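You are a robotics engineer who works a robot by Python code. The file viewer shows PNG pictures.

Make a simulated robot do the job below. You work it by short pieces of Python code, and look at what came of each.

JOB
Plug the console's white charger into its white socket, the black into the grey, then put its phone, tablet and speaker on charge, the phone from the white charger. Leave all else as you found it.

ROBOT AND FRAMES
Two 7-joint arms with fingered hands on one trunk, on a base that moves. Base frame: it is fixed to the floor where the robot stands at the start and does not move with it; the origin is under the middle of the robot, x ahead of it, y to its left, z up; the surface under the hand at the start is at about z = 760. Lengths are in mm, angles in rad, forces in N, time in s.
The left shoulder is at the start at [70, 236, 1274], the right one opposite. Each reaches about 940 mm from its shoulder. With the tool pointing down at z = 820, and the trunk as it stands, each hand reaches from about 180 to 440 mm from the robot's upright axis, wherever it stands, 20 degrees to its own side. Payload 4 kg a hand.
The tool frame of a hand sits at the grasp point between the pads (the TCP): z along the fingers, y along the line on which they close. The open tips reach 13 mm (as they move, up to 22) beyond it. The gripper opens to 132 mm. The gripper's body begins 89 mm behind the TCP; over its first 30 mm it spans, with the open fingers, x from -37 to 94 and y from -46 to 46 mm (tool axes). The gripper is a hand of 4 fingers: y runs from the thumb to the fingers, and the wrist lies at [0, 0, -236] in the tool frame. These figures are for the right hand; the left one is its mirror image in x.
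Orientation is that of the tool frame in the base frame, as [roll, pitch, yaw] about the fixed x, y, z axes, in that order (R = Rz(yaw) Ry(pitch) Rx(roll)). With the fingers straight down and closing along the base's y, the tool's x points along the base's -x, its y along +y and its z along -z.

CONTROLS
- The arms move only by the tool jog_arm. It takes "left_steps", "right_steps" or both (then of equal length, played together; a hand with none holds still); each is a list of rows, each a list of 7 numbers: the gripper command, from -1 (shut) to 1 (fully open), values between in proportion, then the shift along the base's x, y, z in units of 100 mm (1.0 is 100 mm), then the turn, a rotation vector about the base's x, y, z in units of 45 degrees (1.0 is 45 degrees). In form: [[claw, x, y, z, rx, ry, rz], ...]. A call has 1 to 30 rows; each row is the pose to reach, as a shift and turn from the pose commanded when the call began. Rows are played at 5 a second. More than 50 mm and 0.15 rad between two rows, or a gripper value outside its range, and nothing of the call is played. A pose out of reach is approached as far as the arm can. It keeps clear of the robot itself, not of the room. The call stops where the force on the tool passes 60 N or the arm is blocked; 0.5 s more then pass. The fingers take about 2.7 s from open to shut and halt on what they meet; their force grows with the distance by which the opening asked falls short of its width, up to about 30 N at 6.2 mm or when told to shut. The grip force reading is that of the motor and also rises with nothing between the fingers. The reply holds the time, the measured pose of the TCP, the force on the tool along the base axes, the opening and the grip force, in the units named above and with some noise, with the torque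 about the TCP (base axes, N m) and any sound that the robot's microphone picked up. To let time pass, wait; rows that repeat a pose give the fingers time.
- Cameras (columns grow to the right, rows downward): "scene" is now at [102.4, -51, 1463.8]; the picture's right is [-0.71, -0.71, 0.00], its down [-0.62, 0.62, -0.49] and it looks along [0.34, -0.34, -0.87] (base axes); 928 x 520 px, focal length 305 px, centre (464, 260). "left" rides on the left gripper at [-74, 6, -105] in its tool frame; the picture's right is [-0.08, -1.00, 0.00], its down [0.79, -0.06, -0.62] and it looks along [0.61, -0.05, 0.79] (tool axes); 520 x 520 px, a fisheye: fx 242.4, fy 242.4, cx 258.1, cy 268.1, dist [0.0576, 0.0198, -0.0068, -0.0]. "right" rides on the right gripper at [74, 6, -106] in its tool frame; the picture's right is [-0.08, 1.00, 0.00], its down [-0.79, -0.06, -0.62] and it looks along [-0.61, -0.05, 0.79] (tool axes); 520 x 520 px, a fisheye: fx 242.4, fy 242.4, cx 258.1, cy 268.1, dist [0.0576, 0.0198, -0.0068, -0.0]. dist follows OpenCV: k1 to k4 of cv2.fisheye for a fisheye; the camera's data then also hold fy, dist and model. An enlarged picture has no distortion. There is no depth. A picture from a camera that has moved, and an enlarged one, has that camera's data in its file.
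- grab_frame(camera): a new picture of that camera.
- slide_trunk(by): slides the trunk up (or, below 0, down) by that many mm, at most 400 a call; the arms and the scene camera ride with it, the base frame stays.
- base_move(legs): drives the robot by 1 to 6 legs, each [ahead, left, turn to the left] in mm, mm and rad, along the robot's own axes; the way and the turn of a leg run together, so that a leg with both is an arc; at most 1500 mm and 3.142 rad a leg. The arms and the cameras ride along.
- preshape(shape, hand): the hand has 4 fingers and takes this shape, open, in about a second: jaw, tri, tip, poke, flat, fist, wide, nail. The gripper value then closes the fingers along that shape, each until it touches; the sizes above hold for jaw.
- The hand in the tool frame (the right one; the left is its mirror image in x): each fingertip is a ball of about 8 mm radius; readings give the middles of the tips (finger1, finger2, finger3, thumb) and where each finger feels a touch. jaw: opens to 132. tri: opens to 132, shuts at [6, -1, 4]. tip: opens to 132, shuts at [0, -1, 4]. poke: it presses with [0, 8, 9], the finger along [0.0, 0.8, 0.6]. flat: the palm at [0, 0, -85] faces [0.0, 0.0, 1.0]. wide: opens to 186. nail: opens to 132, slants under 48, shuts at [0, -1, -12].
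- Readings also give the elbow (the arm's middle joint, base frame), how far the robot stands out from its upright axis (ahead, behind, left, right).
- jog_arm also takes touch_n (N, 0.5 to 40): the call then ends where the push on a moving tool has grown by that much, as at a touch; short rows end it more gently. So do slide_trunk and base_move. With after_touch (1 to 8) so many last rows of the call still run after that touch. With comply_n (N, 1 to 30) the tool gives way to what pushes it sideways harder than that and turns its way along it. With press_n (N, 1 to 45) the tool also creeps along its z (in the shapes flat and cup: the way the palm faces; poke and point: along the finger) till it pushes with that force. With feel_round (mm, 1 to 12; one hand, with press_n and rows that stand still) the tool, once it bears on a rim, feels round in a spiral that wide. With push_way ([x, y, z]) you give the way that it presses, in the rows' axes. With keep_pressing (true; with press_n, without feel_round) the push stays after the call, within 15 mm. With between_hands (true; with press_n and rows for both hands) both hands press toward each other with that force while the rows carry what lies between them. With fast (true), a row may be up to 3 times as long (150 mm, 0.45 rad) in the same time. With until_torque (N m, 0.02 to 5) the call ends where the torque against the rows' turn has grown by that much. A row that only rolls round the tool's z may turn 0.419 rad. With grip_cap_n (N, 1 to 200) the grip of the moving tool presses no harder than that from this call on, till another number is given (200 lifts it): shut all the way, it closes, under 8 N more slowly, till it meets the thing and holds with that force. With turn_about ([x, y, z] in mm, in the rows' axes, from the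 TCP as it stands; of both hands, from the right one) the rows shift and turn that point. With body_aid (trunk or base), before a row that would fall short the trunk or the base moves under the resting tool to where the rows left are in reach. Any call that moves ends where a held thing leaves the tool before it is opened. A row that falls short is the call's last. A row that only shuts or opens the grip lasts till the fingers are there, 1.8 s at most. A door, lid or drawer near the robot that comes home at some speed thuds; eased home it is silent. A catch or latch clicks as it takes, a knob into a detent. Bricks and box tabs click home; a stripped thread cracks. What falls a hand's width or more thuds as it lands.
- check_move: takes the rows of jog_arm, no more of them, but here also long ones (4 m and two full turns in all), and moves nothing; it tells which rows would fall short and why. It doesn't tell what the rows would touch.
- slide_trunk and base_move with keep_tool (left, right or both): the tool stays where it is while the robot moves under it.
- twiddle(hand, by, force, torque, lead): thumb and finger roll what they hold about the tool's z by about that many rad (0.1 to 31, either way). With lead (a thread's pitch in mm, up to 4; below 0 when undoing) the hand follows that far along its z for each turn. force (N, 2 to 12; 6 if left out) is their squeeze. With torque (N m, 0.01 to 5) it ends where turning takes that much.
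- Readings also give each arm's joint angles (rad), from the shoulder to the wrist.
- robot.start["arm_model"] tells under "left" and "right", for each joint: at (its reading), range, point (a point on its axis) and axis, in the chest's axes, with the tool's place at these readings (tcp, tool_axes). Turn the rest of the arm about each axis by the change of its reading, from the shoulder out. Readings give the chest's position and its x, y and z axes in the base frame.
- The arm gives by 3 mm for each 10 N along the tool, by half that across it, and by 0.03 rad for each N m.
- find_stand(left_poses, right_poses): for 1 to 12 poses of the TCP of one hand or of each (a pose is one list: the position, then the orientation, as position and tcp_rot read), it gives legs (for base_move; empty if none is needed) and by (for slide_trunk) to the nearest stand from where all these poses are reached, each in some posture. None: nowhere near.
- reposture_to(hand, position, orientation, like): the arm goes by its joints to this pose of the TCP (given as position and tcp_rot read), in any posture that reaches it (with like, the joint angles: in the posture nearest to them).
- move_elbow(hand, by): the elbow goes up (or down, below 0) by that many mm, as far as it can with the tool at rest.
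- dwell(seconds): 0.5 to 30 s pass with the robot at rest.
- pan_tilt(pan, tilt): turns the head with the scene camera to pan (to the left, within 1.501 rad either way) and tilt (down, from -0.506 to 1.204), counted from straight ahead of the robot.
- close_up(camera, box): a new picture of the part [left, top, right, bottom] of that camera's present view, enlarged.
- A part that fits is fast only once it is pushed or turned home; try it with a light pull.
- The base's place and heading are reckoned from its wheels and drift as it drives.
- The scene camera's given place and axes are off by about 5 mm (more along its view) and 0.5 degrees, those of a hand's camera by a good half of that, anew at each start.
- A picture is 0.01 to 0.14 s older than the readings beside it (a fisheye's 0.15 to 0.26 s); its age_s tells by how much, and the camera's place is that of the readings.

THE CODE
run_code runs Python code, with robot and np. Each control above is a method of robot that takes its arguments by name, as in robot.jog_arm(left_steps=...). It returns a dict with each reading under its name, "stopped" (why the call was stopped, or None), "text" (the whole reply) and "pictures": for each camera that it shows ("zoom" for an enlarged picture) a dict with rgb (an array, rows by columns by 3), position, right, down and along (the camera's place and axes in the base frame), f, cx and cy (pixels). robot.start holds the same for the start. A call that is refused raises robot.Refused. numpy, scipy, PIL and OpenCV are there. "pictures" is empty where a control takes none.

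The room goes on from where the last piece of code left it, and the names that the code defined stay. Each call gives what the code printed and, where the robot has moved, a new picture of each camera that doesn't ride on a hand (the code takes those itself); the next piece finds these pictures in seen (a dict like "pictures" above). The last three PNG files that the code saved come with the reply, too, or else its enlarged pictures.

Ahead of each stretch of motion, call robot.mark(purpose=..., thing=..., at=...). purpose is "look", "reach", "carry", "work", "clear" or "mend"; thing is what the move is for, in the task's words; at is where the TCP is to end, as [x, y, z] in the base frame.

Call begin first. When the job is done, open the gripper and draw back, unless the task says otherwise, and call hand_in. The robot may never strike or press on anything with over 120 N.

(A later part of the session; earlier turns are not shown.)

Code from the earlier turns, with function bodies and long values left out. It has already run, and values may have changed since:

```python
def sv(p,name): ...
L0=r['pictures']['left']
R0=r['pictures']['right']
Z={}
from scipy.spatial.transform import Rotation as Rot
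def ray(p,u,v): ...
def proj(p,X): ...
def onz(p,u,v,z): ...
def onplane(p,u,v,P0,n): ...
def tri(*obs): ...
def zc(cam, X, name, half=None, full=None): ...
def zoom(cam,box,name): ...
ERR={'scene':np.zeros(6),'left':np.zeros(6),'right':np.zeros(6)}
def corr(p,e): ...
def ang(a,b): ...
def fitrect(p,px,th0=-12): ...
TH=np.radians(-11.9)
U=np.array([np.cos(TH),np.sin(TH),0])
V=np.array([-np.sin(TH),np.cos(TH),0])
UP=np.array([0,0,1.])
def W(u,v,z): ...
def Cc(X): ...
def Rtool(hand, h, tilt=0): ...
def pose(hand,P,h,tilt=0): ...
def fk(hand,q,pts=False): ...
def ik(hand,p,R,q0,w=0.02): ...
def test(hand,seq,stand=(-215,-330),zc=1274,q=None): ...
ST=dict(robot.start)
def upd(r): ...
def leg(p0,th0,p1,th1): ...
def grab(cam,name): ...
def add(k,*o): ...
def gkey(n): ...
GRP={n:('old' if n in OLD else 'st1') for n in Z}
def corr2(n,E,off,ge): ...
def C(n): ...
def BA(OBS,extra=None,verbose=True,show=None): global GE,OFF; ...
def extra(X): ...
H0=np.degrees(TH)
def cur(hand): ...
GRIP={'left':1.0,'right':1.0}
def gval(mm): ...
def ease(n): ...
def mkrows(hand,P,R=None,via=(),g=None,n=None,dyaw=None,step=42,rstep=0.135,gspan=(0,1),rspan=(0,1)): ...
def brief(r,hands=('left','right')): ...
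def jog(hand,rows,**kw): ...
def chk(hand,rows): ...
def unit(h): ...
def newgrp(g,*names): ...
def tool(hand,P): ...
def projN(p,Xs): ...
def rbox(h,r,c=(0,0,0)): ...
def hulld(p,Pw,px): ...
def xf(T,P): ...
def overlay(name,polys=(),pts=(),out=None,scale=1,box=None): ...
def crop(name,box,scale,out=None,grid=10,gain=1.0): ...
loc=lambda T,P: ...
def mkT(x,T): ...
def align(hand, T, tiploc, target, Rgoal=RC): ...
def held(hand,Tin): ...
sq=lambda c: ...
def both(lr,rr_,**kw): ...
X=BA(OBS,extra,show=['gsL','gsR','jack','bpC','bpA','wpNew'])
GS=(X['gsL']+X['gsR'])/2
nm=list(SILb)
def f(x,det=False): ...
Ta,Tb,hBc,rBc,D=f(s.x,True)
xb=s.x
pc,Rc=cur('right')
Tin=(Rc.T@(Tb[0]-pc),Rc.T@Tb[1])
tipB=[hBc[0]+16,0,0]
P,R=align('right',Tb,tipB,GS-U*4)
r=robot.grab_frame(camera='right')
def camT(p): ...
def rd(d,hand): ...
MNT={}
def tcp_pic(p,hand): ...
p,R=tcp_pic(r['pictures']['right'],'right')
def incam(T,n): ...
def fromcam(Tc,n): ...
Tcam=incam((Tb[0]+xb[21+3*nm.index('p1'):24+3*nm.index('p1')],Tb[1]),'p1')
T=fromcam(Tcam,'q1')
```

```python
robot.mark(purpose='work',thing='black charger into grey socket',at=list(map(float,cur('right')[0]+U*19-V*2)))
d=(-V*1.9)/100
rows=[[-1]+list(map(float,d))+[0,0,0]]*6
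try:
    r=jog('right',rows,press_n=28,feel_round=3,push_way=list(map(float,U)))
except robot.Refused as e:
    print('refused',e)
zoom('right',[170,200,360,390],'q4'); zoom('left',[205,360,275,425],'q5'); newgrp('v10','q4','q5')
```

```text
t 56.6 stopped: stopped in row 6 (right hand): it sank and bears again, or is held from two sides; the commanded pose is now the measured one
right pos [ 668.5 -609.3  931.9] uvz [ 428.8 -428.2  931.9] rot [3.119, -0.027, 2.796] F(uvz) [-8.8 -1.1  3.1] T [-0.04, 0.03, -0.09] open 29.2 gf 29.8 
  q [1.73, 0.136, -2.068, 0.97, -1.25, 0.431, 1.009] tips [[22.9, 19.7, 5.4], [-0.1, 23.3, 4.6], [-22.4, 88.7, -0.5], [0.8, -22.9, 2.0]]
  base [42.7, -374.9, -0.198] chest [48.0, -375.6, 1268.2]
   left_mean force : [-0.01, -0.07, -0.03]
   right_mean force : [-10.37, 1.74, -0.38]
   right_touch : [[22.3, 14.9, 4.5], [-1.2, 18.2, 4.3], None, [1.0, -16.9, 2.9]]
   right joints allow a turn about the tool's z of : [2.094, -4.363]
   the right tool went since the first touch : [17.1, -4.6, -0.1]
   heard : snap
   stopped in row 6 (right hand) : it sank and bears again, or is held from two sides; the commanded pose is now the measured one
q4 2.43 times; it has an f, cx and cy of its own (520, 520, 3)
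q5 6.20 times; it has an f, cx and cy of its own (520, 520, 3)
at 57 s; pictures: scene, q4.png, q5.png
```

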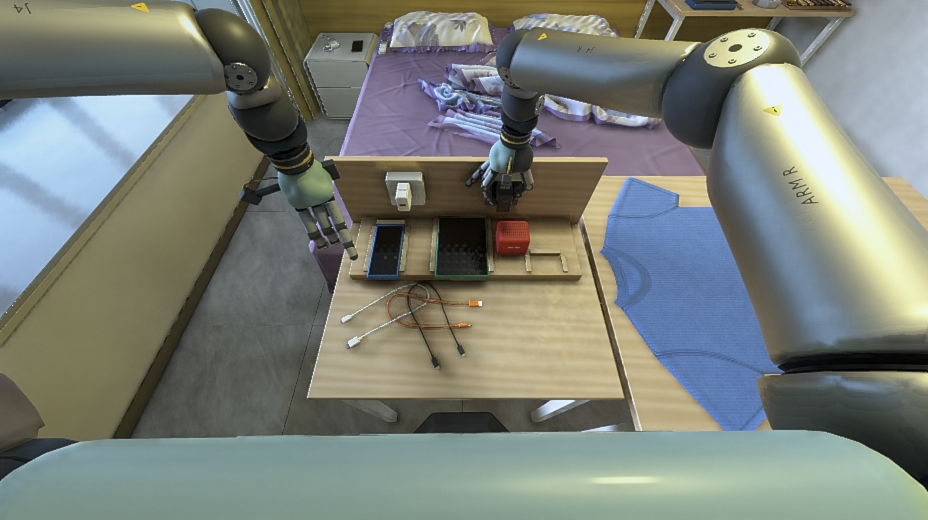

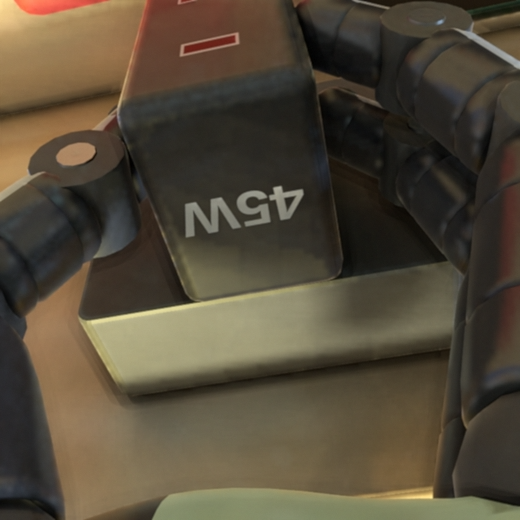

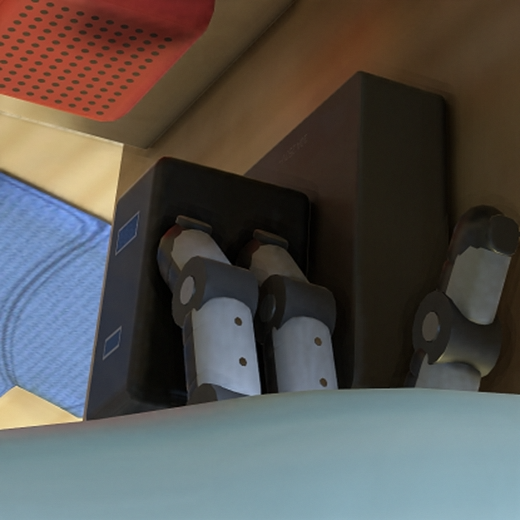

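```python
h4=C('h4'); i2=C('i2')
hO=np.mean([ang(onz(h4,290,147.5,764),onz(h4,366,144.5,762.5)),ang(onz(i2,284,123,764),onz(i2,390,130,762.5))])
print('heading',hO,ang(onz(h4,289,166,764),onz(h4,344,164,764)),ang(onz(i2,286,98,764),onz(i2,360,102,764)))
print('size',np.linalg.norm(onz(i2,284,123,763)-onz(i2,361,127,763)),np.linalg.norm(onz(i2,322,97,761)-onz(i2,322,153,761)),'metal',np.linalg.norm(onz(i2,361,130,762.5)-onz(i2,390,131,762.5)))
OA=X['oA'].copy()
robot.mark(purpose='clear',thing='black charger',at=list(map(float,W(370,-425,945))))
r=upd(robot.preshape(shape='nail',hand='right')); GRIP['right']=1.0; brief(r,('right',))
pr,_=cur('right')
rows=mkrows('right',OA+[0,0,55],Rtool('right',hO),via=[pr-U*55+UP*10,W(290,-385,900)],g=gval(28),rspan=(0.15,1),gspan=(0.2,0.95))
print(len(rows)); chk('right',rows)
```

```text
heading -99.58613656462644 -99.72712489352591 -99.26806975398657
size 24.517440694936948 17.98226826398649 metal 9.304271972772625
t 57.5 stopped: None
right pos [ 672.  -608.7  929.9] uvz [ 432.1 -426.9  929.9] rot [3.116, -0.025, 2.797] F(uvz) [ 1.7  0.1 -0.2] T [0.02, 0.02, 0.01] open 132.0 gf 0.1 
  q [1.731, 0.138, -2.068, 0.97, -1.244, 0.428, 1.007] tips [[23.2, 93.9, -5.9], [-0.4, 71.4, 5.5], [-23.2, 96.5, -7.8], [0.3, -70.9, 6.0]]
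  base [42.5, -374.8, -0.198] chest [49.3, -372.5, 1267.5]
17
every row is in reach
right fingertips at the last pose, as now bent (base frame): [[573.0, -489.0, 824.0], [546.0, -508.0, 813.0], [567.0, -535.0, 825.0], [406.0, -485.0, 813.0]]
at 58 s; pictures: scene
```

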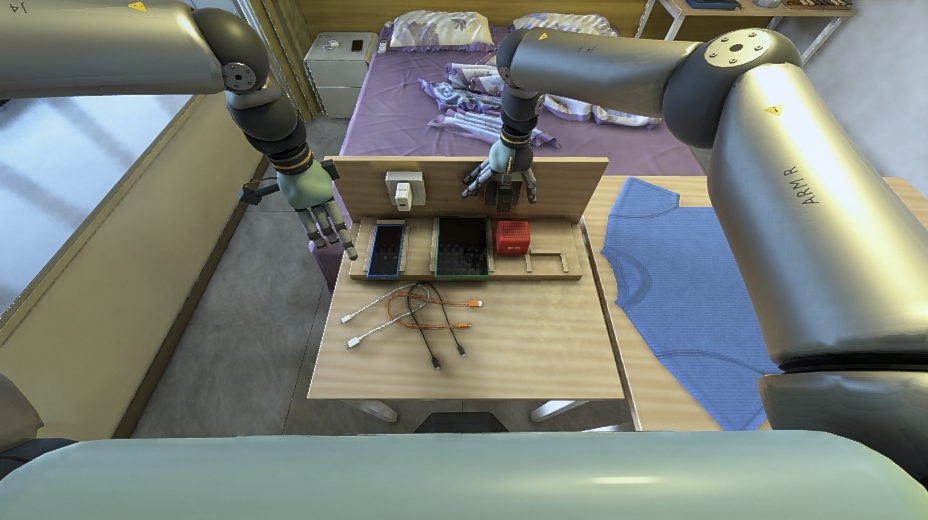

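```python
LP=[pose('left',OA,hO),pose('left',W(392,-428,903),H0)]
print(robot.find_stand(left_poses=LP)['text'])
rows=mkrows('left',W(392,-428,903),Rtool('left',H0)); chk('left',rows)
def chestT(): return np.array(ST['chest position']),np.array(ST['chest axes'])
def ikw(hand,P,R,q0=None,base=None):
    c,A=chestT(); 
    if base is not None: c=np.r_[W(base[0],base[1],0)[:2],c[2]]+4*U-3*V; A=Rot.from_euler('z',H0+base[2],degrees=True).as_matrix()
    q0=np.array(ST[hand+'_joint angles']) if q0 is None else q0
    return ik(hand,A.T@(np.array(P)-c),A.T@R,q0)
print(Cc(np.r_[ST['robot x, y, heading'][:2],0]))
for b in [None,(-230,-330,-8),(-225,-370,0),(-210,-370,0),(-225,-360,-6)]:
    q,e=ikw('left',W(392,-428,903),Rtool('left',H0),base=b); q2,e2=ikw('right',W(392,-428,931),Rtool('right',H0),base=b); print(b,q.round(2).tolist(),round(e,2),q2.round(2).tolist(),round(e2,2))
```

```text
legs: [[0.0, -75.0, 0.0], [0.0, 0.0, -0.262]]
by: 0.0
left hand would fall short: row 9, 10, 11, 12, 13 (row 9: the arm would meet the other arm; short by 13.0 mm and 0.035 rad; no clear posture reaches the last pose from here; it does with the base 100.0 mm ahead and 0.0 to the left; it does with the tool turned by [-0.105, -0.506, 0.0] rad about the base axes; with body_aid the robot looks for a place from which the rows are in reach)
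left fingertips at the last pose, as now bent (base frame): [[602.0, -634.0, 898.0], [625.0, -639.0, 898.0], [634.0, -705.0, 912.0], [640.0, -564.0, 900.0]]
[-232.1 -327.8    0. ]
None [1.44, -0.4, -1.6, 0.88, -1.25, -0.11, 0.85] 11.17 [1.89, 0.89, -2.13, 1.71, -1.24, 0.16, 1.19] 0.0
(-230, -330, -8) [1.65, -0.12, -2.04, 0.85, -1.25, 0.37, 1.15] 0.0 [1.75, -0.05, -2.09, 0.99, -1.21, 0.44, 0.93] 0.0
(-225, -370, 0) [1.65, -0.24, -2.09, 0.76, -1.24, 0.44, 1.06] 0.0 [1.76, 0.12, -2.05, 1.18, -1.22, 0.35, 1.08] 0.0
(-210, -370, 0) [1.66, -0.19, -2.03, 0.89, -1.25, 0.36, 1.12] 0.0 [1.77, 0.15, -2.03, 1.27, -1.21, 0.32, 1.13] 0.0
(-225, -360, -6) [1.66, -0.06, -2.02, 0.95, -1.25, 0.33, 1.15] 0.0 [1.75, -0.04, -2.07, 1.03, -1.22, 0.41, 1.0] 0.0
at 58 s; pictures: scene
```

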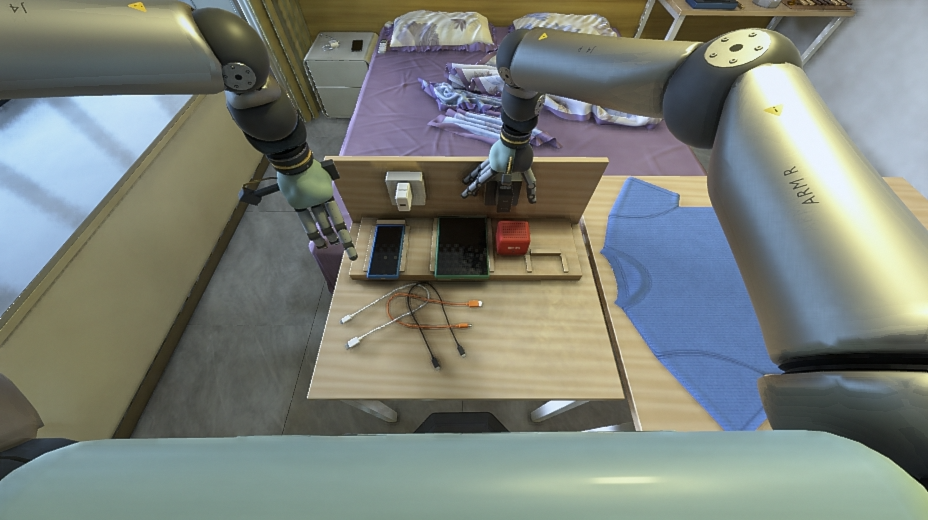

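```python
pr,_=cur('right')
robot.mark(purpose='clear',thing='black charger',at=list(map(float,W(325,-606,985))))
rows=mkrows('right',W(325,-606,985),Rtool('right',H0+76),via=[pr-U*55+UP*15],rspan=(0.25,1))
r=jog('right',rows)
robot.mark(purpose='reach',thing='orange cable',at=list(map(float,OA)))
b=np.array(ST['robot x, y, heading']); lg=leg(b[:2],b[2],W(-218,-365,0),TH-np.radians(6)); print(lg)
r=upd(robot.base_move(legs=[lg])); brief(r)
r=upd(robot.preshape(shape='nail',hand='left')); GRIP['left']=1.0
grab('scene','s2'); zoom('scene',[380,260,535,347],'t1'); newgrp('v11','s2','t1')
for k in('oA','barreltip','b2','b1','tabport'): print(k,proj(C('t1'),X[k]))
```

```text
t 61.9 stopped: None
right pos [ 529.8 -763.5  984.8] uvz [ 324.9 -607.7  984.8] rot [3.138, 0.002, -2.018] F(uvz) [ 0.6 -0.1  0.7] T [0.02, -0.03, 0.05] open 131.5 gf 0.0 
  q [2.1, 0.696, -2.293, 1.724, -1.15, 0.339, -0.368] tips [[22.8, 103.1, -13.8], [-0.3, 74.1, 6.3], [-22.7, 102.7, -12.1], [0.7, -74.7, 4.5]]
  base [42.4, -374.8, -0.198] chest [48.3, -375.8, 1268.7]
   right joints allow a turn about the tool's z of : [3.491, -2.618]
[15.949675895025376, -36.479828821050795, -0.11441393610698497]
t 63.4 stopped: None
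left pos [ 617.3 -332.   997.8] uvz [ 321.5 -167.4  997.8] rot [3.132, -0.006, -1.455] F(uvz) [ 0.2 -1.3 -0.6] T [0.03, -0.01, 0.0] open 59.2 gf 0.1 
  q [2.11, 0.731, -2.196, 1.881, -1.211, 0.307, -0.065] tips [[-23.5, 37.0, 5.2], [0.5, 38.0, 5.5], [23.5, 101.2, -9.7], [0.1, -39.8, 2.4]]
right pos [ 488.8 -856.3  982.8] uvz [ 303.9 -706.9  982.8] rot [3.141, 0.003, -2.129] F(uvz) [-0.1 -0.7  0.3] T [0.04, -0.01, 0.0] open 131.5 gf 0.0 
  q [2.1, 0.698, -2.292, 1.728, -1.15, 0.333, -0.363] tips [[22.8, 103.1, -13.8], [-0.3, 74.1, 6.3], [-22.7, 102.7, -12.1], [0.7, -74.7, 4.5]]
  base [51.1, -415.4, -0.31] chest [54.7, -418.7, 1269.6]
t1 5.98 times; it has an f, cx and cy of its own (520, 928, 3)
oA [354.  298.4]
barreltip [350.  430.5]
b2 [291.7 590.6]
b1 [137.2 684.7]
tabport [270.  150.2]
at 64 s; pictures: scene, s2.png, t1.png
```

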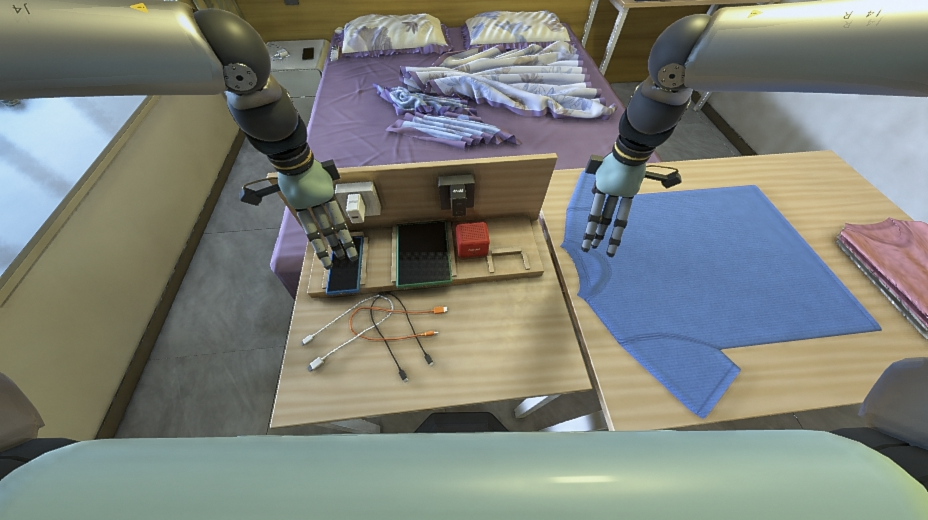

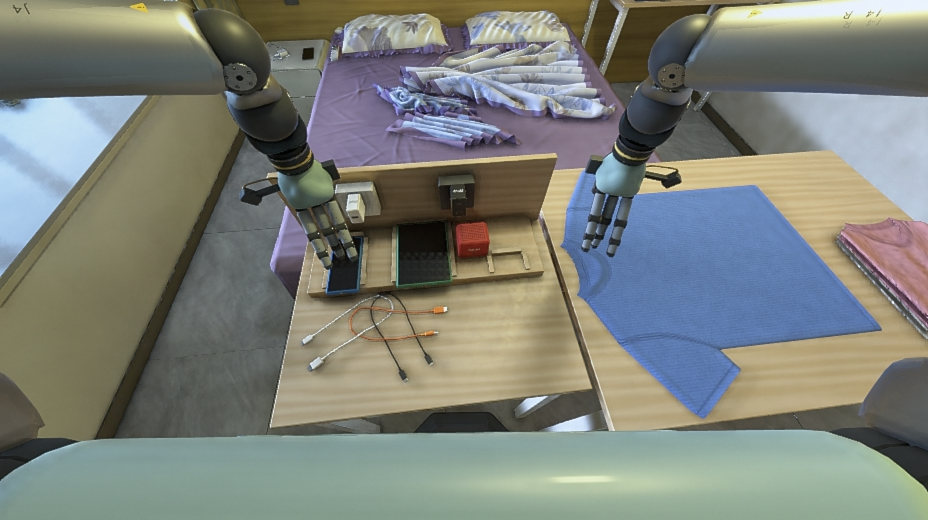

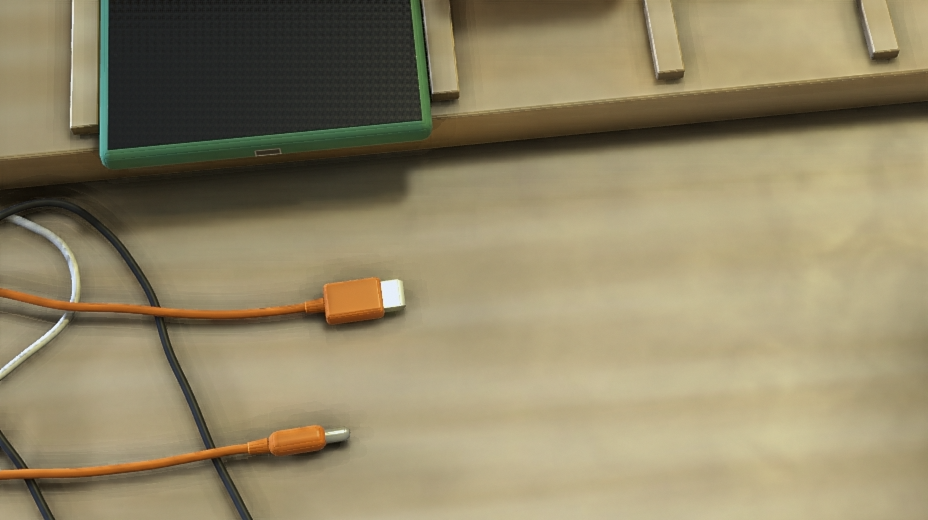

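```python
rows=mkrows('left',OA+[0,0,42],Rtool('left',hO),via=[W(240,-300,900)],g=gval(28),gspan=(0,0.85),n=14)
r=jog('left',rows)
grab('left','l7'); zoom('left',[190,150,340,300],'t2'); newgrp('v12','l7','t2')
print(proj(C('t2'),X['oA']))
```

```text
t 67.6 stopped: None
left pos [ 479.9 -494.6  805.3] uvz [ 220.6 -354.8  805.3] rot [-3.141, 0.005, -1.737] F(uvz) [0.6 0.2 0.1] T [0.02, -0.01, 0.01] open 29.0 gf 0.0 
  q [1.658, 0.218, -2.175, 1.843, -0.988, -0.068, 0.148] tips [[-22.6, 101.8, -11.7], [-0.1, 22.1, -10.1], [22.8, 102.6, -12.0], [0.3, -23.7, -11.7]]
  base [51.1, -415.1, -0.31] chest [52.9, -417.4, 1267.1]
   left joints allow a turn about the tool's z of : [3.316, -2.967]
t2 3.15 times; it has an f, cx and cy of its own (520, 520, 3)
[234.4 276. ]
at 68 s; pictures: scene, l7.png, t2.png
```

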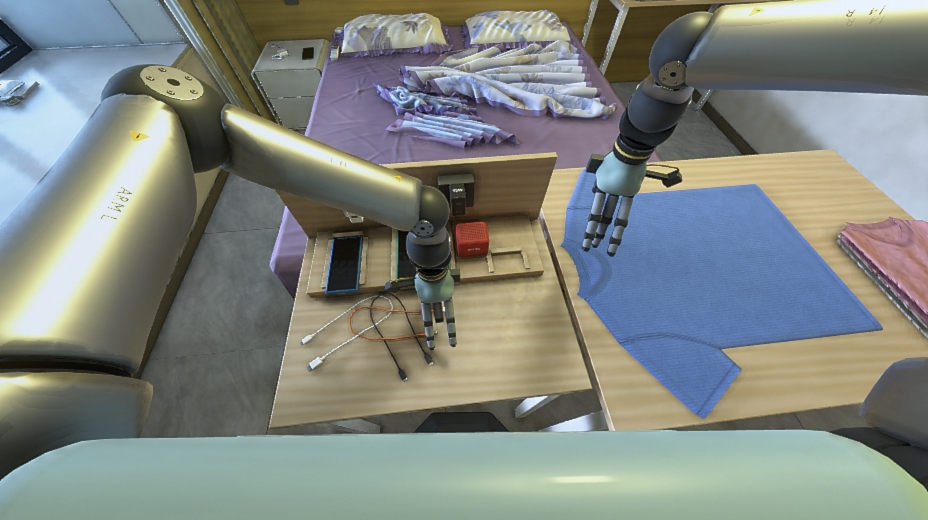

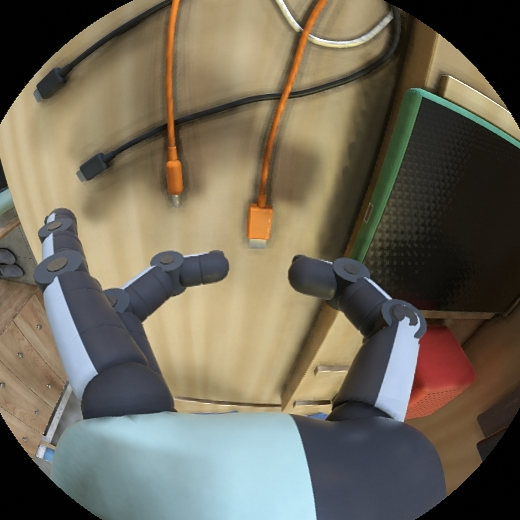

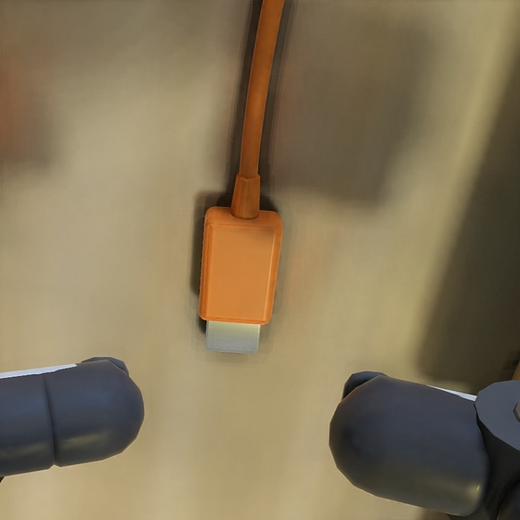

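```python
def intool(n,hand):
    p=dict(Z[n]); c,M=MNT[hand]; e=ERR[hand]; M2=M@Rot.from_rotvec(e[3:]).as_matrix(); p['position']=c+M@e[:3]; p['right'],p['down'],p['along']=M2.T; return p
pt=intool('l7','left')
for n,(u,v,x) in dict(thumbIP=(349,269,-10),thumbIPout=(366,262,-5),thumbMCP=(402,318,-11),thumbMCPout=(425,318,-5),fDIP=(168,259,-9),fPIP=(112,298,-9)).items(): print(n,onplane(pt,u,v,[x,0,0],np.array([1.,0,0])))
pt2=intool('t2','left')
print('finger nail',onplane(pt2,112,358,[-3,0,0],np.array([1.,0,0])),'thumb nail',onplane(pt2,360,373,[-3,0,0],np.array([1.,0,0])))
t2=C('t2')
cs=[onz(t2,*a,763.5) for a in[(204,208),(283,213),(271,325),(199,320)]]; cen=np.mean(cs,0); print([Cc(a) for a in cs],Cc(cen),Cc(X['oA']))
print('heading',ang((cs[0]+cs[1])/2,(cs[2]+cs[3])/2),ang(onz(t2,247,177,762),onz(t2,232,353,762.5)))
p,R=tcp_pic(Z['t2'],'left'); print('tcp by cam',Cc(p),R.T@(cen-p))
l7=C('l7'); print('tablet edge',Cc(onz(l7,409,92,799)),Cc(onz(l7,355,255,799)),'b2',Cc(onz(l7,93,167,762)))
```

```text
thumbIP [-10.  -42.  -15.7]
thumbIPout [ -5.  -58.7  -1.1]
thumbMCP [-11.  -56.2 -47. ]
thumbMCPout [ -5.  -75.5 -41.7]
fDIP [ -9.   42.3 -16.8]
fPIP [ -9.   57.5 -44.2]
finger nail [-3.  20.9  1.5] thumb nail [ -3.  -20.4   2.6]
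[array([ 210.8, -342.1,  763.5]), array([ 226.7, -341.1,  763.5]), array([ 228.4, -367.2,  763.5]), array([ 212.4, -368. ,  763.5])] [ 219.6 -354.6  763.5] [ 218.8 -356.3  763.6]
heading -98.22536058122336 -98.73757071514794
tcp by cam [ 219.1 -354.5  806.7] [ 0.4 -0.4 43.2]
tablet edge [ 273.6 -260.   799. ] [ 274.5 -349.   799. ] b2 [ 102.5 -323.5  762. ]
at 68 s; pictures: none, as the robot has not moved
```

```python
grab('right','r7'); GRP['r7']='v12'
u,v=proj(C('r7'),W(225,-355,830)); print(u,v)
zoom('right',[int(u-40),int(v-40),int(u+40),int(v+40)],'t3'); GRP['t3']='v12'
zoom('left',[280,230,440,390],'t4'); GRP['t4']='v12'
```

```text
371.4651304491417 330.10090982141674
t3 4.89 times; it has an f, cx and cy of its own (520, 520, 3)
t4 2.46 times; it has an f, cx and cy of its own (520, 520, 3)
at 68 s; pictures: r7.png, t3.png, t4.png
```

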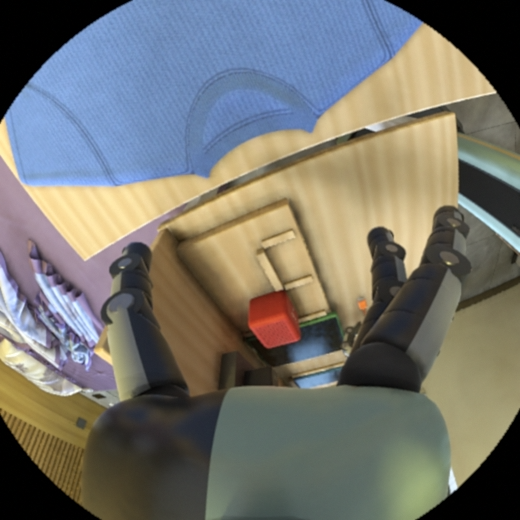

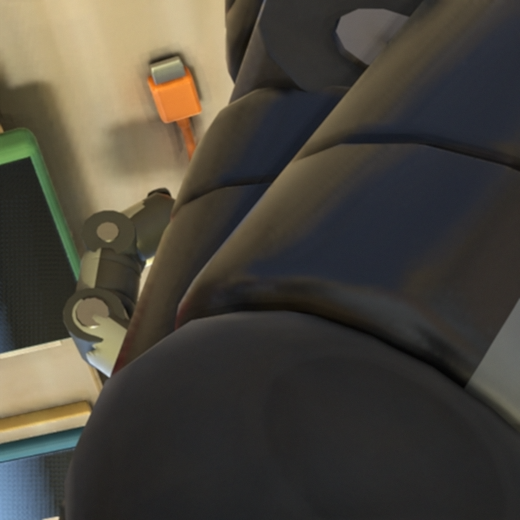

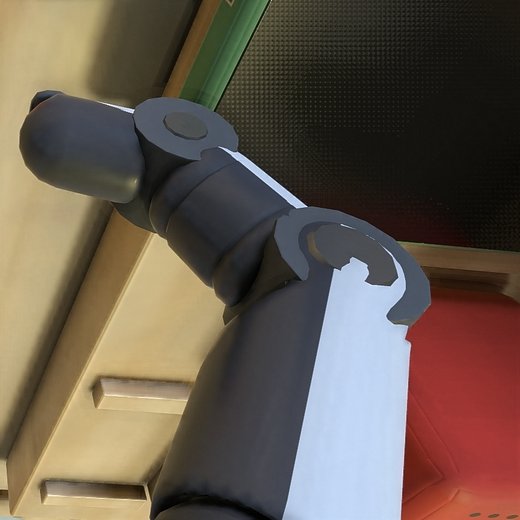

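```python
t3=C('t3'); p,R=tcp_pic(Z['t2'],'left')
for n,(u,v,x) in dict(IP=(107,231,11),MCP=(92,311,12),MCPout=(63,315,12),nail=(165,189,3),plug=(176,97,0)).items():
    P=onplane(t3,u,v,p+R[:,0]*x,R[:,0]); print(n,Cc(P),R.T@(P-p))
pt4=intool('t4','left')
for x in(-10,-11,-12,-13): print(x,onplane(pt4,186,125,[x,0,0],np.array([1.,0,0])),onplane(pt4,352,255,[x,0,0],np.array([1.,0,0])))
pt3=intool('l3','left'); print('tri25',[onplane(pt3,u,v,[-12,0,0],np.array([1.,0,0])) for u,v in[(320,263),(378,303)]])
pt3=intool('l2','left'); print('tri62',[onplane(pt3,u,v,[-12,0,0],np.array([1.,0,0])) for u,v in[(355,268),(400,316)]])
```

```text
IP [ 266.1 -363.7  820.1] [ 11.  -46.5 -13.4]
MCP [ 280.6 -364.3  850.2] [ 12.  -61.  -43.5]
MCPout [ 290.7 -363.8  848.9] [ 12.  -71.1 -42.2]
nail [ 240.4 -356.6  804. ] [  3.  -21.2   2.7]
plug [ 222.  -354.1  761.9] [ 0.  -2.8 44.9]
-10 [-10.  -43.7 -15.4] [-10.  -59.4 -44.9]
-11 [-11.  -42.9 -16.7] [-11.  -58.4 -45.8]
-12 [-12.  -42.1 -18.1] [-12.  -57.3 -46.7]
-13 [-13.  -41.4 -19.5] [-13.  -56.3 -47.6]
tri25 [array([-12. , -26.9, -15.5]), array([-12. , -47.1, -39.9])]
tri62 [array([-12. , -44. , -17.2]), array([-12. , -54.7, -46.8])]
at 68 s; pictures: none, as the robot has not moved
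```

```python
hO=-98.8
OAc=cen.copy(); print(Cc(OAc))
def camcur(hand,name):
    p,R=tcp_pic(Z[name],hand); p2,R2=cur(hand)
    pm=(p+p2)/2; Rm=Rot.from_matrix([R,R2]).mean().as_matrix()
    ST[hand+'_position']=list(pm); ST[hand+'_tcp_rot']=list(Rot.from_matrix(Rm).as_euler('xyz'))
camcur('left','t2')
tgt=OAc-U*13.5-unit(hO)*0.5; tgt[2]=778
r=jog('left',mkrows('left',tgt,Rtool('left',hO),g=gval(46),n=4))
grab('left','l8'); zoom('left',[210,170,370,330],'u1'); grab('right','r8'); u,v=proj(corr(Z['r8'],ERR['right']),W(250,-355,795)); zoom('right',[int(u-35),int(v-35),int(u+35),int(v+35)],'u2'); newgrp('v13','l8','u1','r8','u2'); sv(Z['l8'],'l8.png')
```

```text
[ 219.6 -354.6  763.5]
t 68.9 stopped: None
left pos [ 462.4 -493.1  777.7] uvz [ 203.2 -357.   777.7] rot [3.138, -0.004, -1.728] F(uvz) [-0.4  0.3 -0.2] T [-0.01, 0.01, 0.03] open 41.7 gf 0.1 
  q [1.593, 0.201, -2.208, 1.826, -0.946, -0.129, 0.157] tips [[-22.6, 101.8, -11.7], [0.2, 31.0, -10.1], [22.8, 102.6, -12.0], [-0.2, -31.4, -12.3]]
  base [51.1, -415.1, -0.31] chest [53.2, -417.1, 1272.2]
   left joints allow a turn about the tool's z of : [3.316, -2.967]
u1 2.95 times; it has an f, cx and cy of its own (520, 520, 3)
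u2 6.06 times; it has an f, cx and cy of its own (520, 520, 3)
at 69 s; pictures: scene, r8.png, u2.png, l8.png
```

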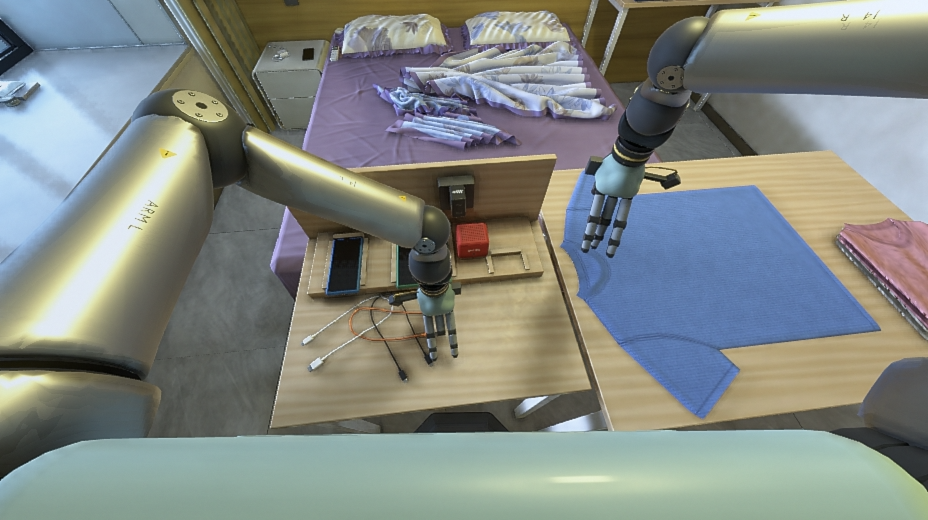

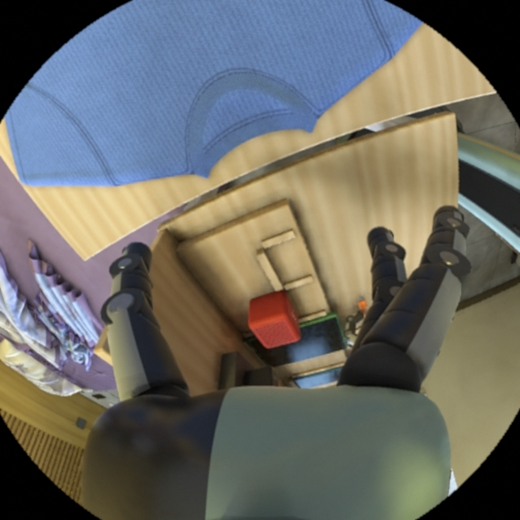

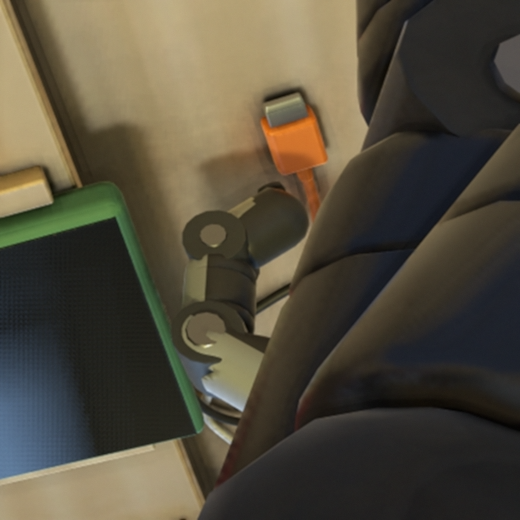

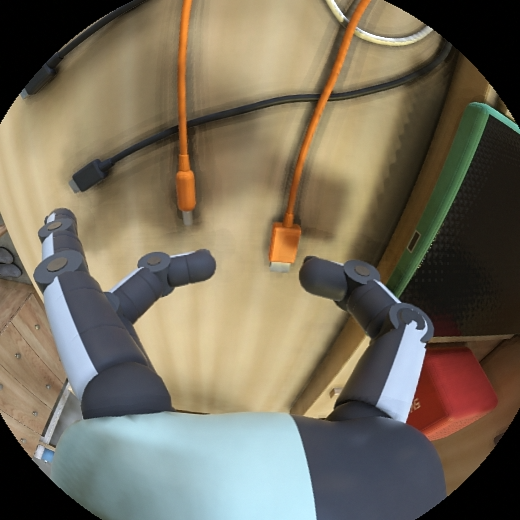

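```python
ex=np.array([1.,0,0]); ez=np.array([0,0,1.])
pt=intool('l8','left'); p,R=tcp_pic(Z['l8'],'left'); print(Cc(p))
print('IP',onplane(pt,361,271,[-11.5,0,0],ex),'MCP',onplane(pt,410,322,[-11.5,0,0],ex))
h=p[2]-763.5
print('plug',[onplane(pt,u,v,[0,0,h],ez) for u,v in[(274,222),(301,226),(296,263),(269,260)]])
print('tablet edge',[onplane(pt,u,v,[0,0,p[2]-798],ez) for u,v in[(476,104),(400,272)]], 'port',onplane(pt,413,241,[0,0,p[2]-791.7],ez))
print('barrel tip',onplane(pt,188,224,[0,0,h+1],ez),'b2',onplane(pt,90,175,[0,0,h+1],ez),onplane(pt,74,186,[0,0,h+3],ez))
u2=C('u2')
for n,(u,v,x) in dict(IP=(213,236,11),MCP=(205,328,12),MCPout=(171,330,12),nail=(277,183,3),plug=(298,146,0)).items():
    P=onplane(u2,u,v,p+R[:,0]*x,R[:,0]); print(n,Cc(P),R.T@(P-p))
print('tablet corner',Cc(onz(u2,117,190,797)),Cc(onz(u2,203,425,797)),Cc(onz(u2,116,217,799.6)))
sv(Z['u1'],'u1.png')
```

```text
[ 203.3 -356.1  778.6]
IP [-11.5 -46.9 -18.5] MCP [-11.5 -58.6 -49.5]
plug [array([-15.1,  -6.8,  15.1]), array([-14.2, -22. ,  15.1]), array([ 11.1, -23.7,  15.1]), array([10.4, -7. , 15.1])]
tablet edge [array([-93.1, -72.1, -19.4]), array([-13.4, -67.8, -19.4])] port [-27.9 -72.  -13.1]
barrel tip [-9.7 40.9 16.1] b2 [-38.5  97.3  16.1] [-31.7 112.4  18.1]
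IP [ 257.7 -364.4  795.9] [ 11.  -54.  -17.3]
MCP [ 269.6 -364.7  826.6] [ 12.  -65.8 -48. ]
MCPout [ 279.1 -364.2  824.2] [ 12.  -75.3 -45.6]
nail [ 233.1 -357.6  778. ] [  3.  -29.7   0.7]
plug [ 222.1 -355.2  764.3] [ -0.  -18.8  14.3]
tablet corner [ 280.1 -400.1  797. ] [ 280.7 -261.   797. ] [ 283.1 -391.1  799.6]
at 69 s; pictures: u1.png
```

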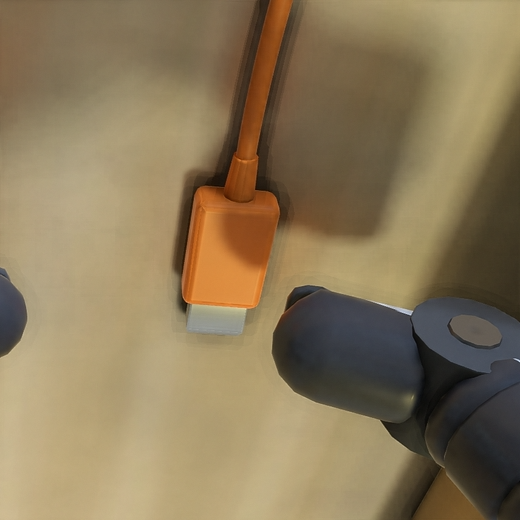

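```python
def row(g,d,rv=(0,0,0)): return [float(g)]+[float(a)/100 for a in d]+[float(a)/(np.pi/4) for a in rv]
g=GRIP['left']; bk=-unit(hO)*2.5
rows=[row(g,bk*0.5-U*1.5-UP*6),row(g,bk-U*2.5-UP*11),row(g,bk-U*4-UP*15),row(g,bk-U*5-UP*17)]
r=jog('left',rows,touch_n=4)
r=jog('left',[row(g,[0,0,0])]*3,press_n=3)
zoom('left',[190,180,350,340],'u3'); GRP['u3']='v14'
```

```text
t 70.4 stopped: stopped in row 4 (left hand): the force on the tool changed by as much as was asked; the commanded pose now lies on the row's line, as far along as the tool got
left pos [ 462.3 -491.5  765.3] uvz [ 202.7 -355.4  765.3] rot [3.138, -0.004, -1.728] F(uvz) [-0.   0.1  0. ] T [-0.01, 0.0, 0.01] open 47.2 gf 0.0 
  q [1.545, 0.218, -2.178, 1.81, -0.974, -0.164, 0.129] tips [[-22.6, 101.8, -11.7], [0.2, 31.0, -10.1], [22.8, 102.6, -12.0], [0.0, -32.4, -14.1]]
  base [51.1, -415.1, -0.31] chest [54.9, -417.6, 1266.4]
   left joints allow a turn about the tool's z of : [3.316, -2.967]
   stopped in row 4 (left hand) : the force on the tool changed by as much as was asked; the commanded pose now lies on the row's line, as far along as the tool got
t 71.3 stopped: None
left pos [ 460.2 -490.4  761.8] uvz [ 200.5 -354.8  761.8] rot [3.138, -0.004, -1.728] F(uvz) [-0.4  0.5 -0.5] T [-0.01, -0.02, 0.0] open 47.2 gf 0.2 
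  q [1.538, 0.216, -2.18, 1.803, -0.969, -0.166, 0.126] tips [[-22.6, 101.8, -11.7], [0.2, 31.0, -10.1], [22.8, 102.6, -12.0], [0.0, -32.4, -14.1]]
  base [51.1, -415.1, -0.31] chest [54.9, -417.5, 1266.5]
   left_mean force : [0.14, -0.23, 0.15]
   right_mean force : [0.31, -0.27, 0.17]
   left joints allow a turn about the tool's z of : [3.316, -2.967]
u3 3.02 times; it has an f, cx and cy of its own (520, 520, 3)
at 71 s; pictures: scene, u3.png
```

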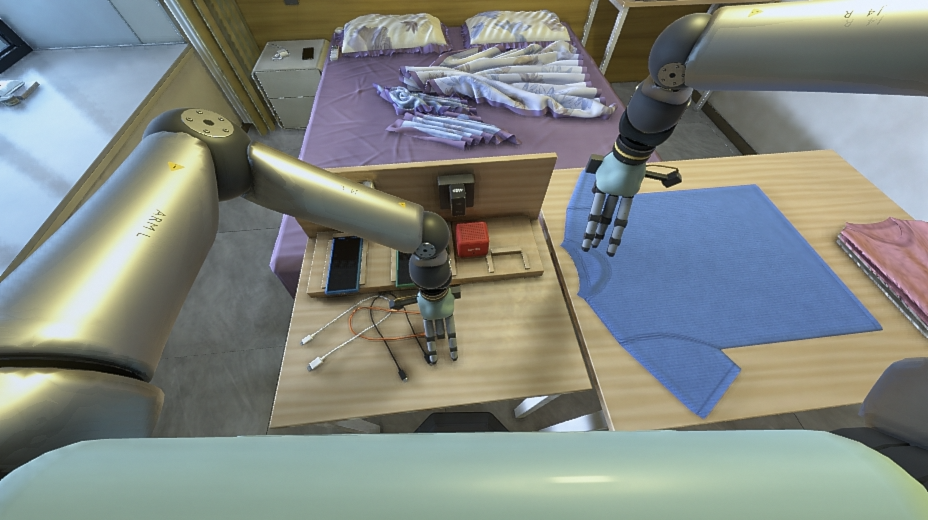

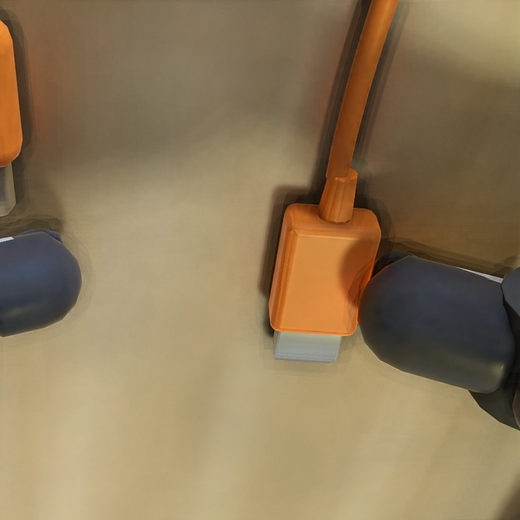

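```python
r=jog('left',[row(g,-U*1-UP*1.5),row(g,-U*2-UP*3)]+[row(g,-U*2-UP*3)]*4,press_n=3)
```

```text
t 73.0 stopped: None
left pos [ 458.6 -489.8  756.4] uvz [ 198.8 -354.5  756.4] rot [3.136, -0.004, -1.726] F(uvz) [0.8 0.4 2.2] T [0.04, 0.04, 0.03] open 47.5 gf 0.1 
  q [1.527, 0.213, -2.183, 1.798, -0.963, -0.175, 0.124] tips [[-22.6, 101.8, -11.7], [0.4, 31.0, -10.4], [22.8, 102.6, -12.0], [0.1, -33.3, -11.7]]
  base [51.1, -415.1, -0.31] chest [54.7, -417.6, 1266.5]
   left_mean force : [-0.34, -0.7, 1.38]
   left_touch : [None, [-1.1, 26.2, -2.3], None, None]
   right_mean force : [0.1, -0.07, 0.06]
   left joints allow a turn about the tool's z of : [3.316, -3.142]
at 73 s; pictures: scene
```

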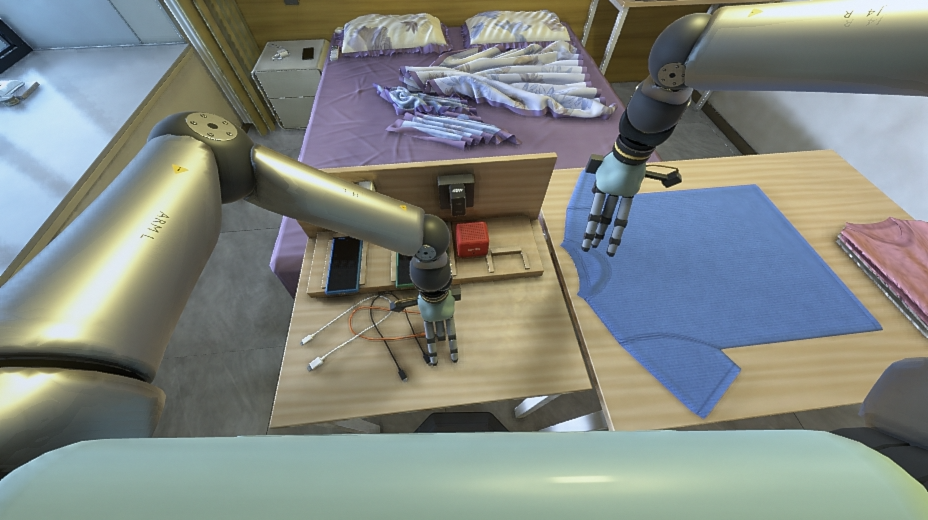

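```python
r=jog('left',[row(-1,[0,0,0])]*3,press_n=3,grip_cap_n=5)
zoom('left',[190,190,350,350],'u4'); GRP['u4']='v15'
```

```text
t 74.7 stopped: None
left pos [ 460.2 -490.   756.3] uvz [ 200.4 -354.4  756.3] rot [3.138, -0.004, -1.728] F(uvz) [0.7 0.7 3.2] T [-0.02, -0.02, 0.04] open 15.8 gf 2.2 
  q [1.525, 0.213, -2.185, 1.798, -0.963, -0.178, 0.122] tips [[-23.9, 101.0, -10.7], [-0.2, 12.7, -11.5], [22.8, 102.6, -12.0], [0.1, -19.1, -12.4]]
  base [51.1, -415.1, -0.31] chest [54.8, -417.5, 1266.5]
   left_mean force : [0.49, -0.21, 2.35]
   left_touch : [None, [0.1, 9.2, -8.0], None, [-0.9, -16.9, -5.9]]
   right_mean force : [0.02, -0.01, -0.06]
   left joints allow a turn about the tool's z of : [3.316, -3.142]
u4 3.02 times; it has an f, cx and cy of its own (520, 520, 3)
at 75 s; pictures: scene, u4.png
```

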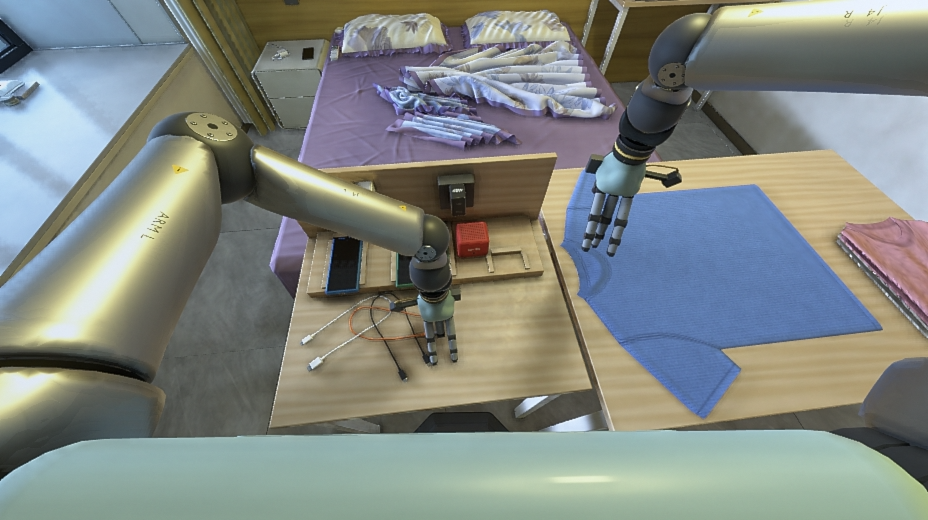

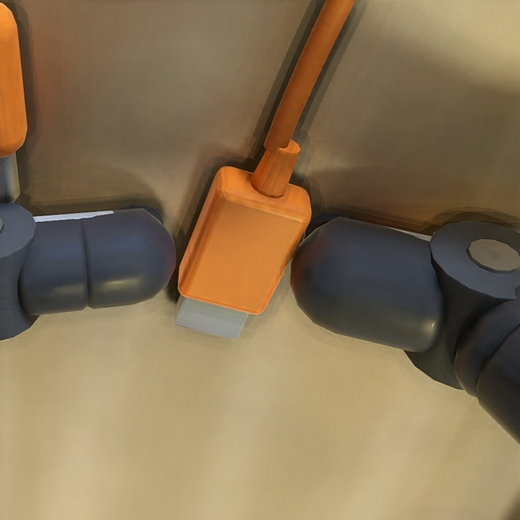

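```python
zoom('left',[190,190,350,350],'u5'); GRP['u5']='v15'
r=jog('left',[row(-1,[0,0,0])]*3,press_n=3,grip_cap_n=12)
zoom('left',[190,190,350,350],'u6'); GRP['u6']='v16'
```

```text
u5 3.02 times; it has an f, cx and cy of its own (520, 520, 3)
t 75.8 stopped: None
left pos [ 457.9 -490.9  757.7] uvz [ 198.3 -355.8  757.7] rot [3.123, -0.002, -1.729] F(uvz) [-2.8  0.8  5.7] T [0.12, 0.59, -0.08] open 10.5 gf 12.1 
  q [1.525, 0.215, -2.182, 1.789, -0.963, -0.154, 0.113] tips [[-23.4, 94.8, -7.4], [-0.1, 11.3, -11.0], [21.9, 96.7, -7.1], [0.3, -17.6, -12.7]]
  base [51.0, -415.1, -0.31] chest [53.1, -416.8, 1266.1]
   left_mean force : [-1.53, 0.38, 4.41]
   left_touch : [[-23.2, 96.2, -1.5], [0.6, 6.2, -9.8], [22.7, 96.1, -0.1], [-0.7, -10.6, -12.4]]
   right_mean force : [0.01, -0.09, 0.13]
   left joints allow a turn about the tool's z of : [3.316, -3.142]
u6 3.02 times; it has an f, cx and cy of its own (520, 520, 3)
at 76 s; pictures: scene, u5.png, u6.png
```

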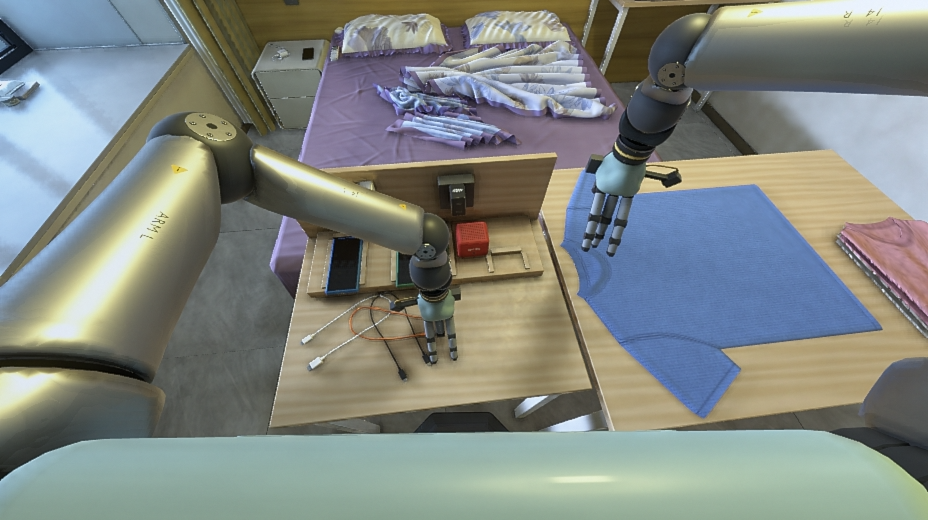

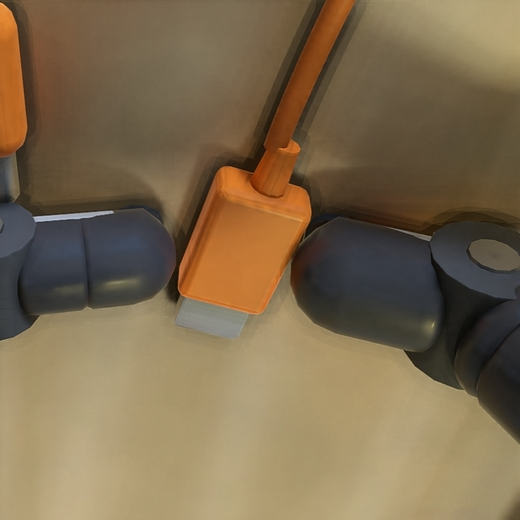

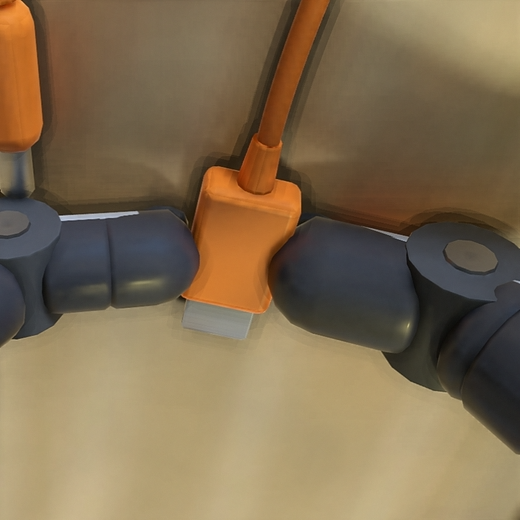

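```python
pl=[('h4',289,148),('h4',200,148),('h4',125,138),('h4',45,123),('h5',430,495),('h5',375,483),('h5',320,476),('h5',285,492),('h2',378,20),('h2',373,60),('h2',385,100),('h2',415,122),('h2',470,150),('h2',560,160),('h2',660,165),('h2',775,159),('h2',874,155)]
P=np.array([onz(C(n),u,v,761) for n,u,v in pl]); s_=np.r_[0,np.cumsum(np.linalg.norm(np.diff(P,axis=0),axis=1))]; print(s_,Cc(P[11]))
robot.mark(purpose='carry',thing='orange cable',at=list(map(float,W(385,-428,905))))
r=jog('left',[row(-1,UP*z) for z in(8,16,24,36,50)])
zoom('left',[190,190,350,350],'u7'); GRP['u7']='v17'
```

```text
[  0.   37.6  69.8 104.9 133.6 158.4 182.6 198.7 217.9 236.1 255.3 272.  298.7 335.9 376.6 423.1 463.4] [ 177.4 -163.3  761. ]
t 77.5 stopped: None
left pos [ 459.5 -490.8  807.2] uvz [ 199.9 -355.3  807.2] rot [3.139, -0.004, -1.727] F(uvz) [ 0.4  0.2 -0.6] T [0.01, 0.0, 0.0] open 10.5 gf 11.9 
  q [1.614, 0.248, -2.122, 1.894, -1.038, -0.126, 0.18] tips [[-22.9, 79.3, 3.1], [-0.1, 11.3, -11.0], [22.5, 89.3, -1.2], [0.3, -17.6, -12.7]]
  base [51.1, -415.1, -0.31] chest [54.9, -416.4, 1267.4]
   left_touch : [None, [0.7, 5.7, -10.2], None, [-1.2, -11.4, -12.7]]
   left joints allow a turn about the tool's z of : [3.316, -2.967]
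u7 3.02 times; it has an f, cx and cy of its own (520, 520, 3)
at 78 s; pictures: scene, u7.png
```

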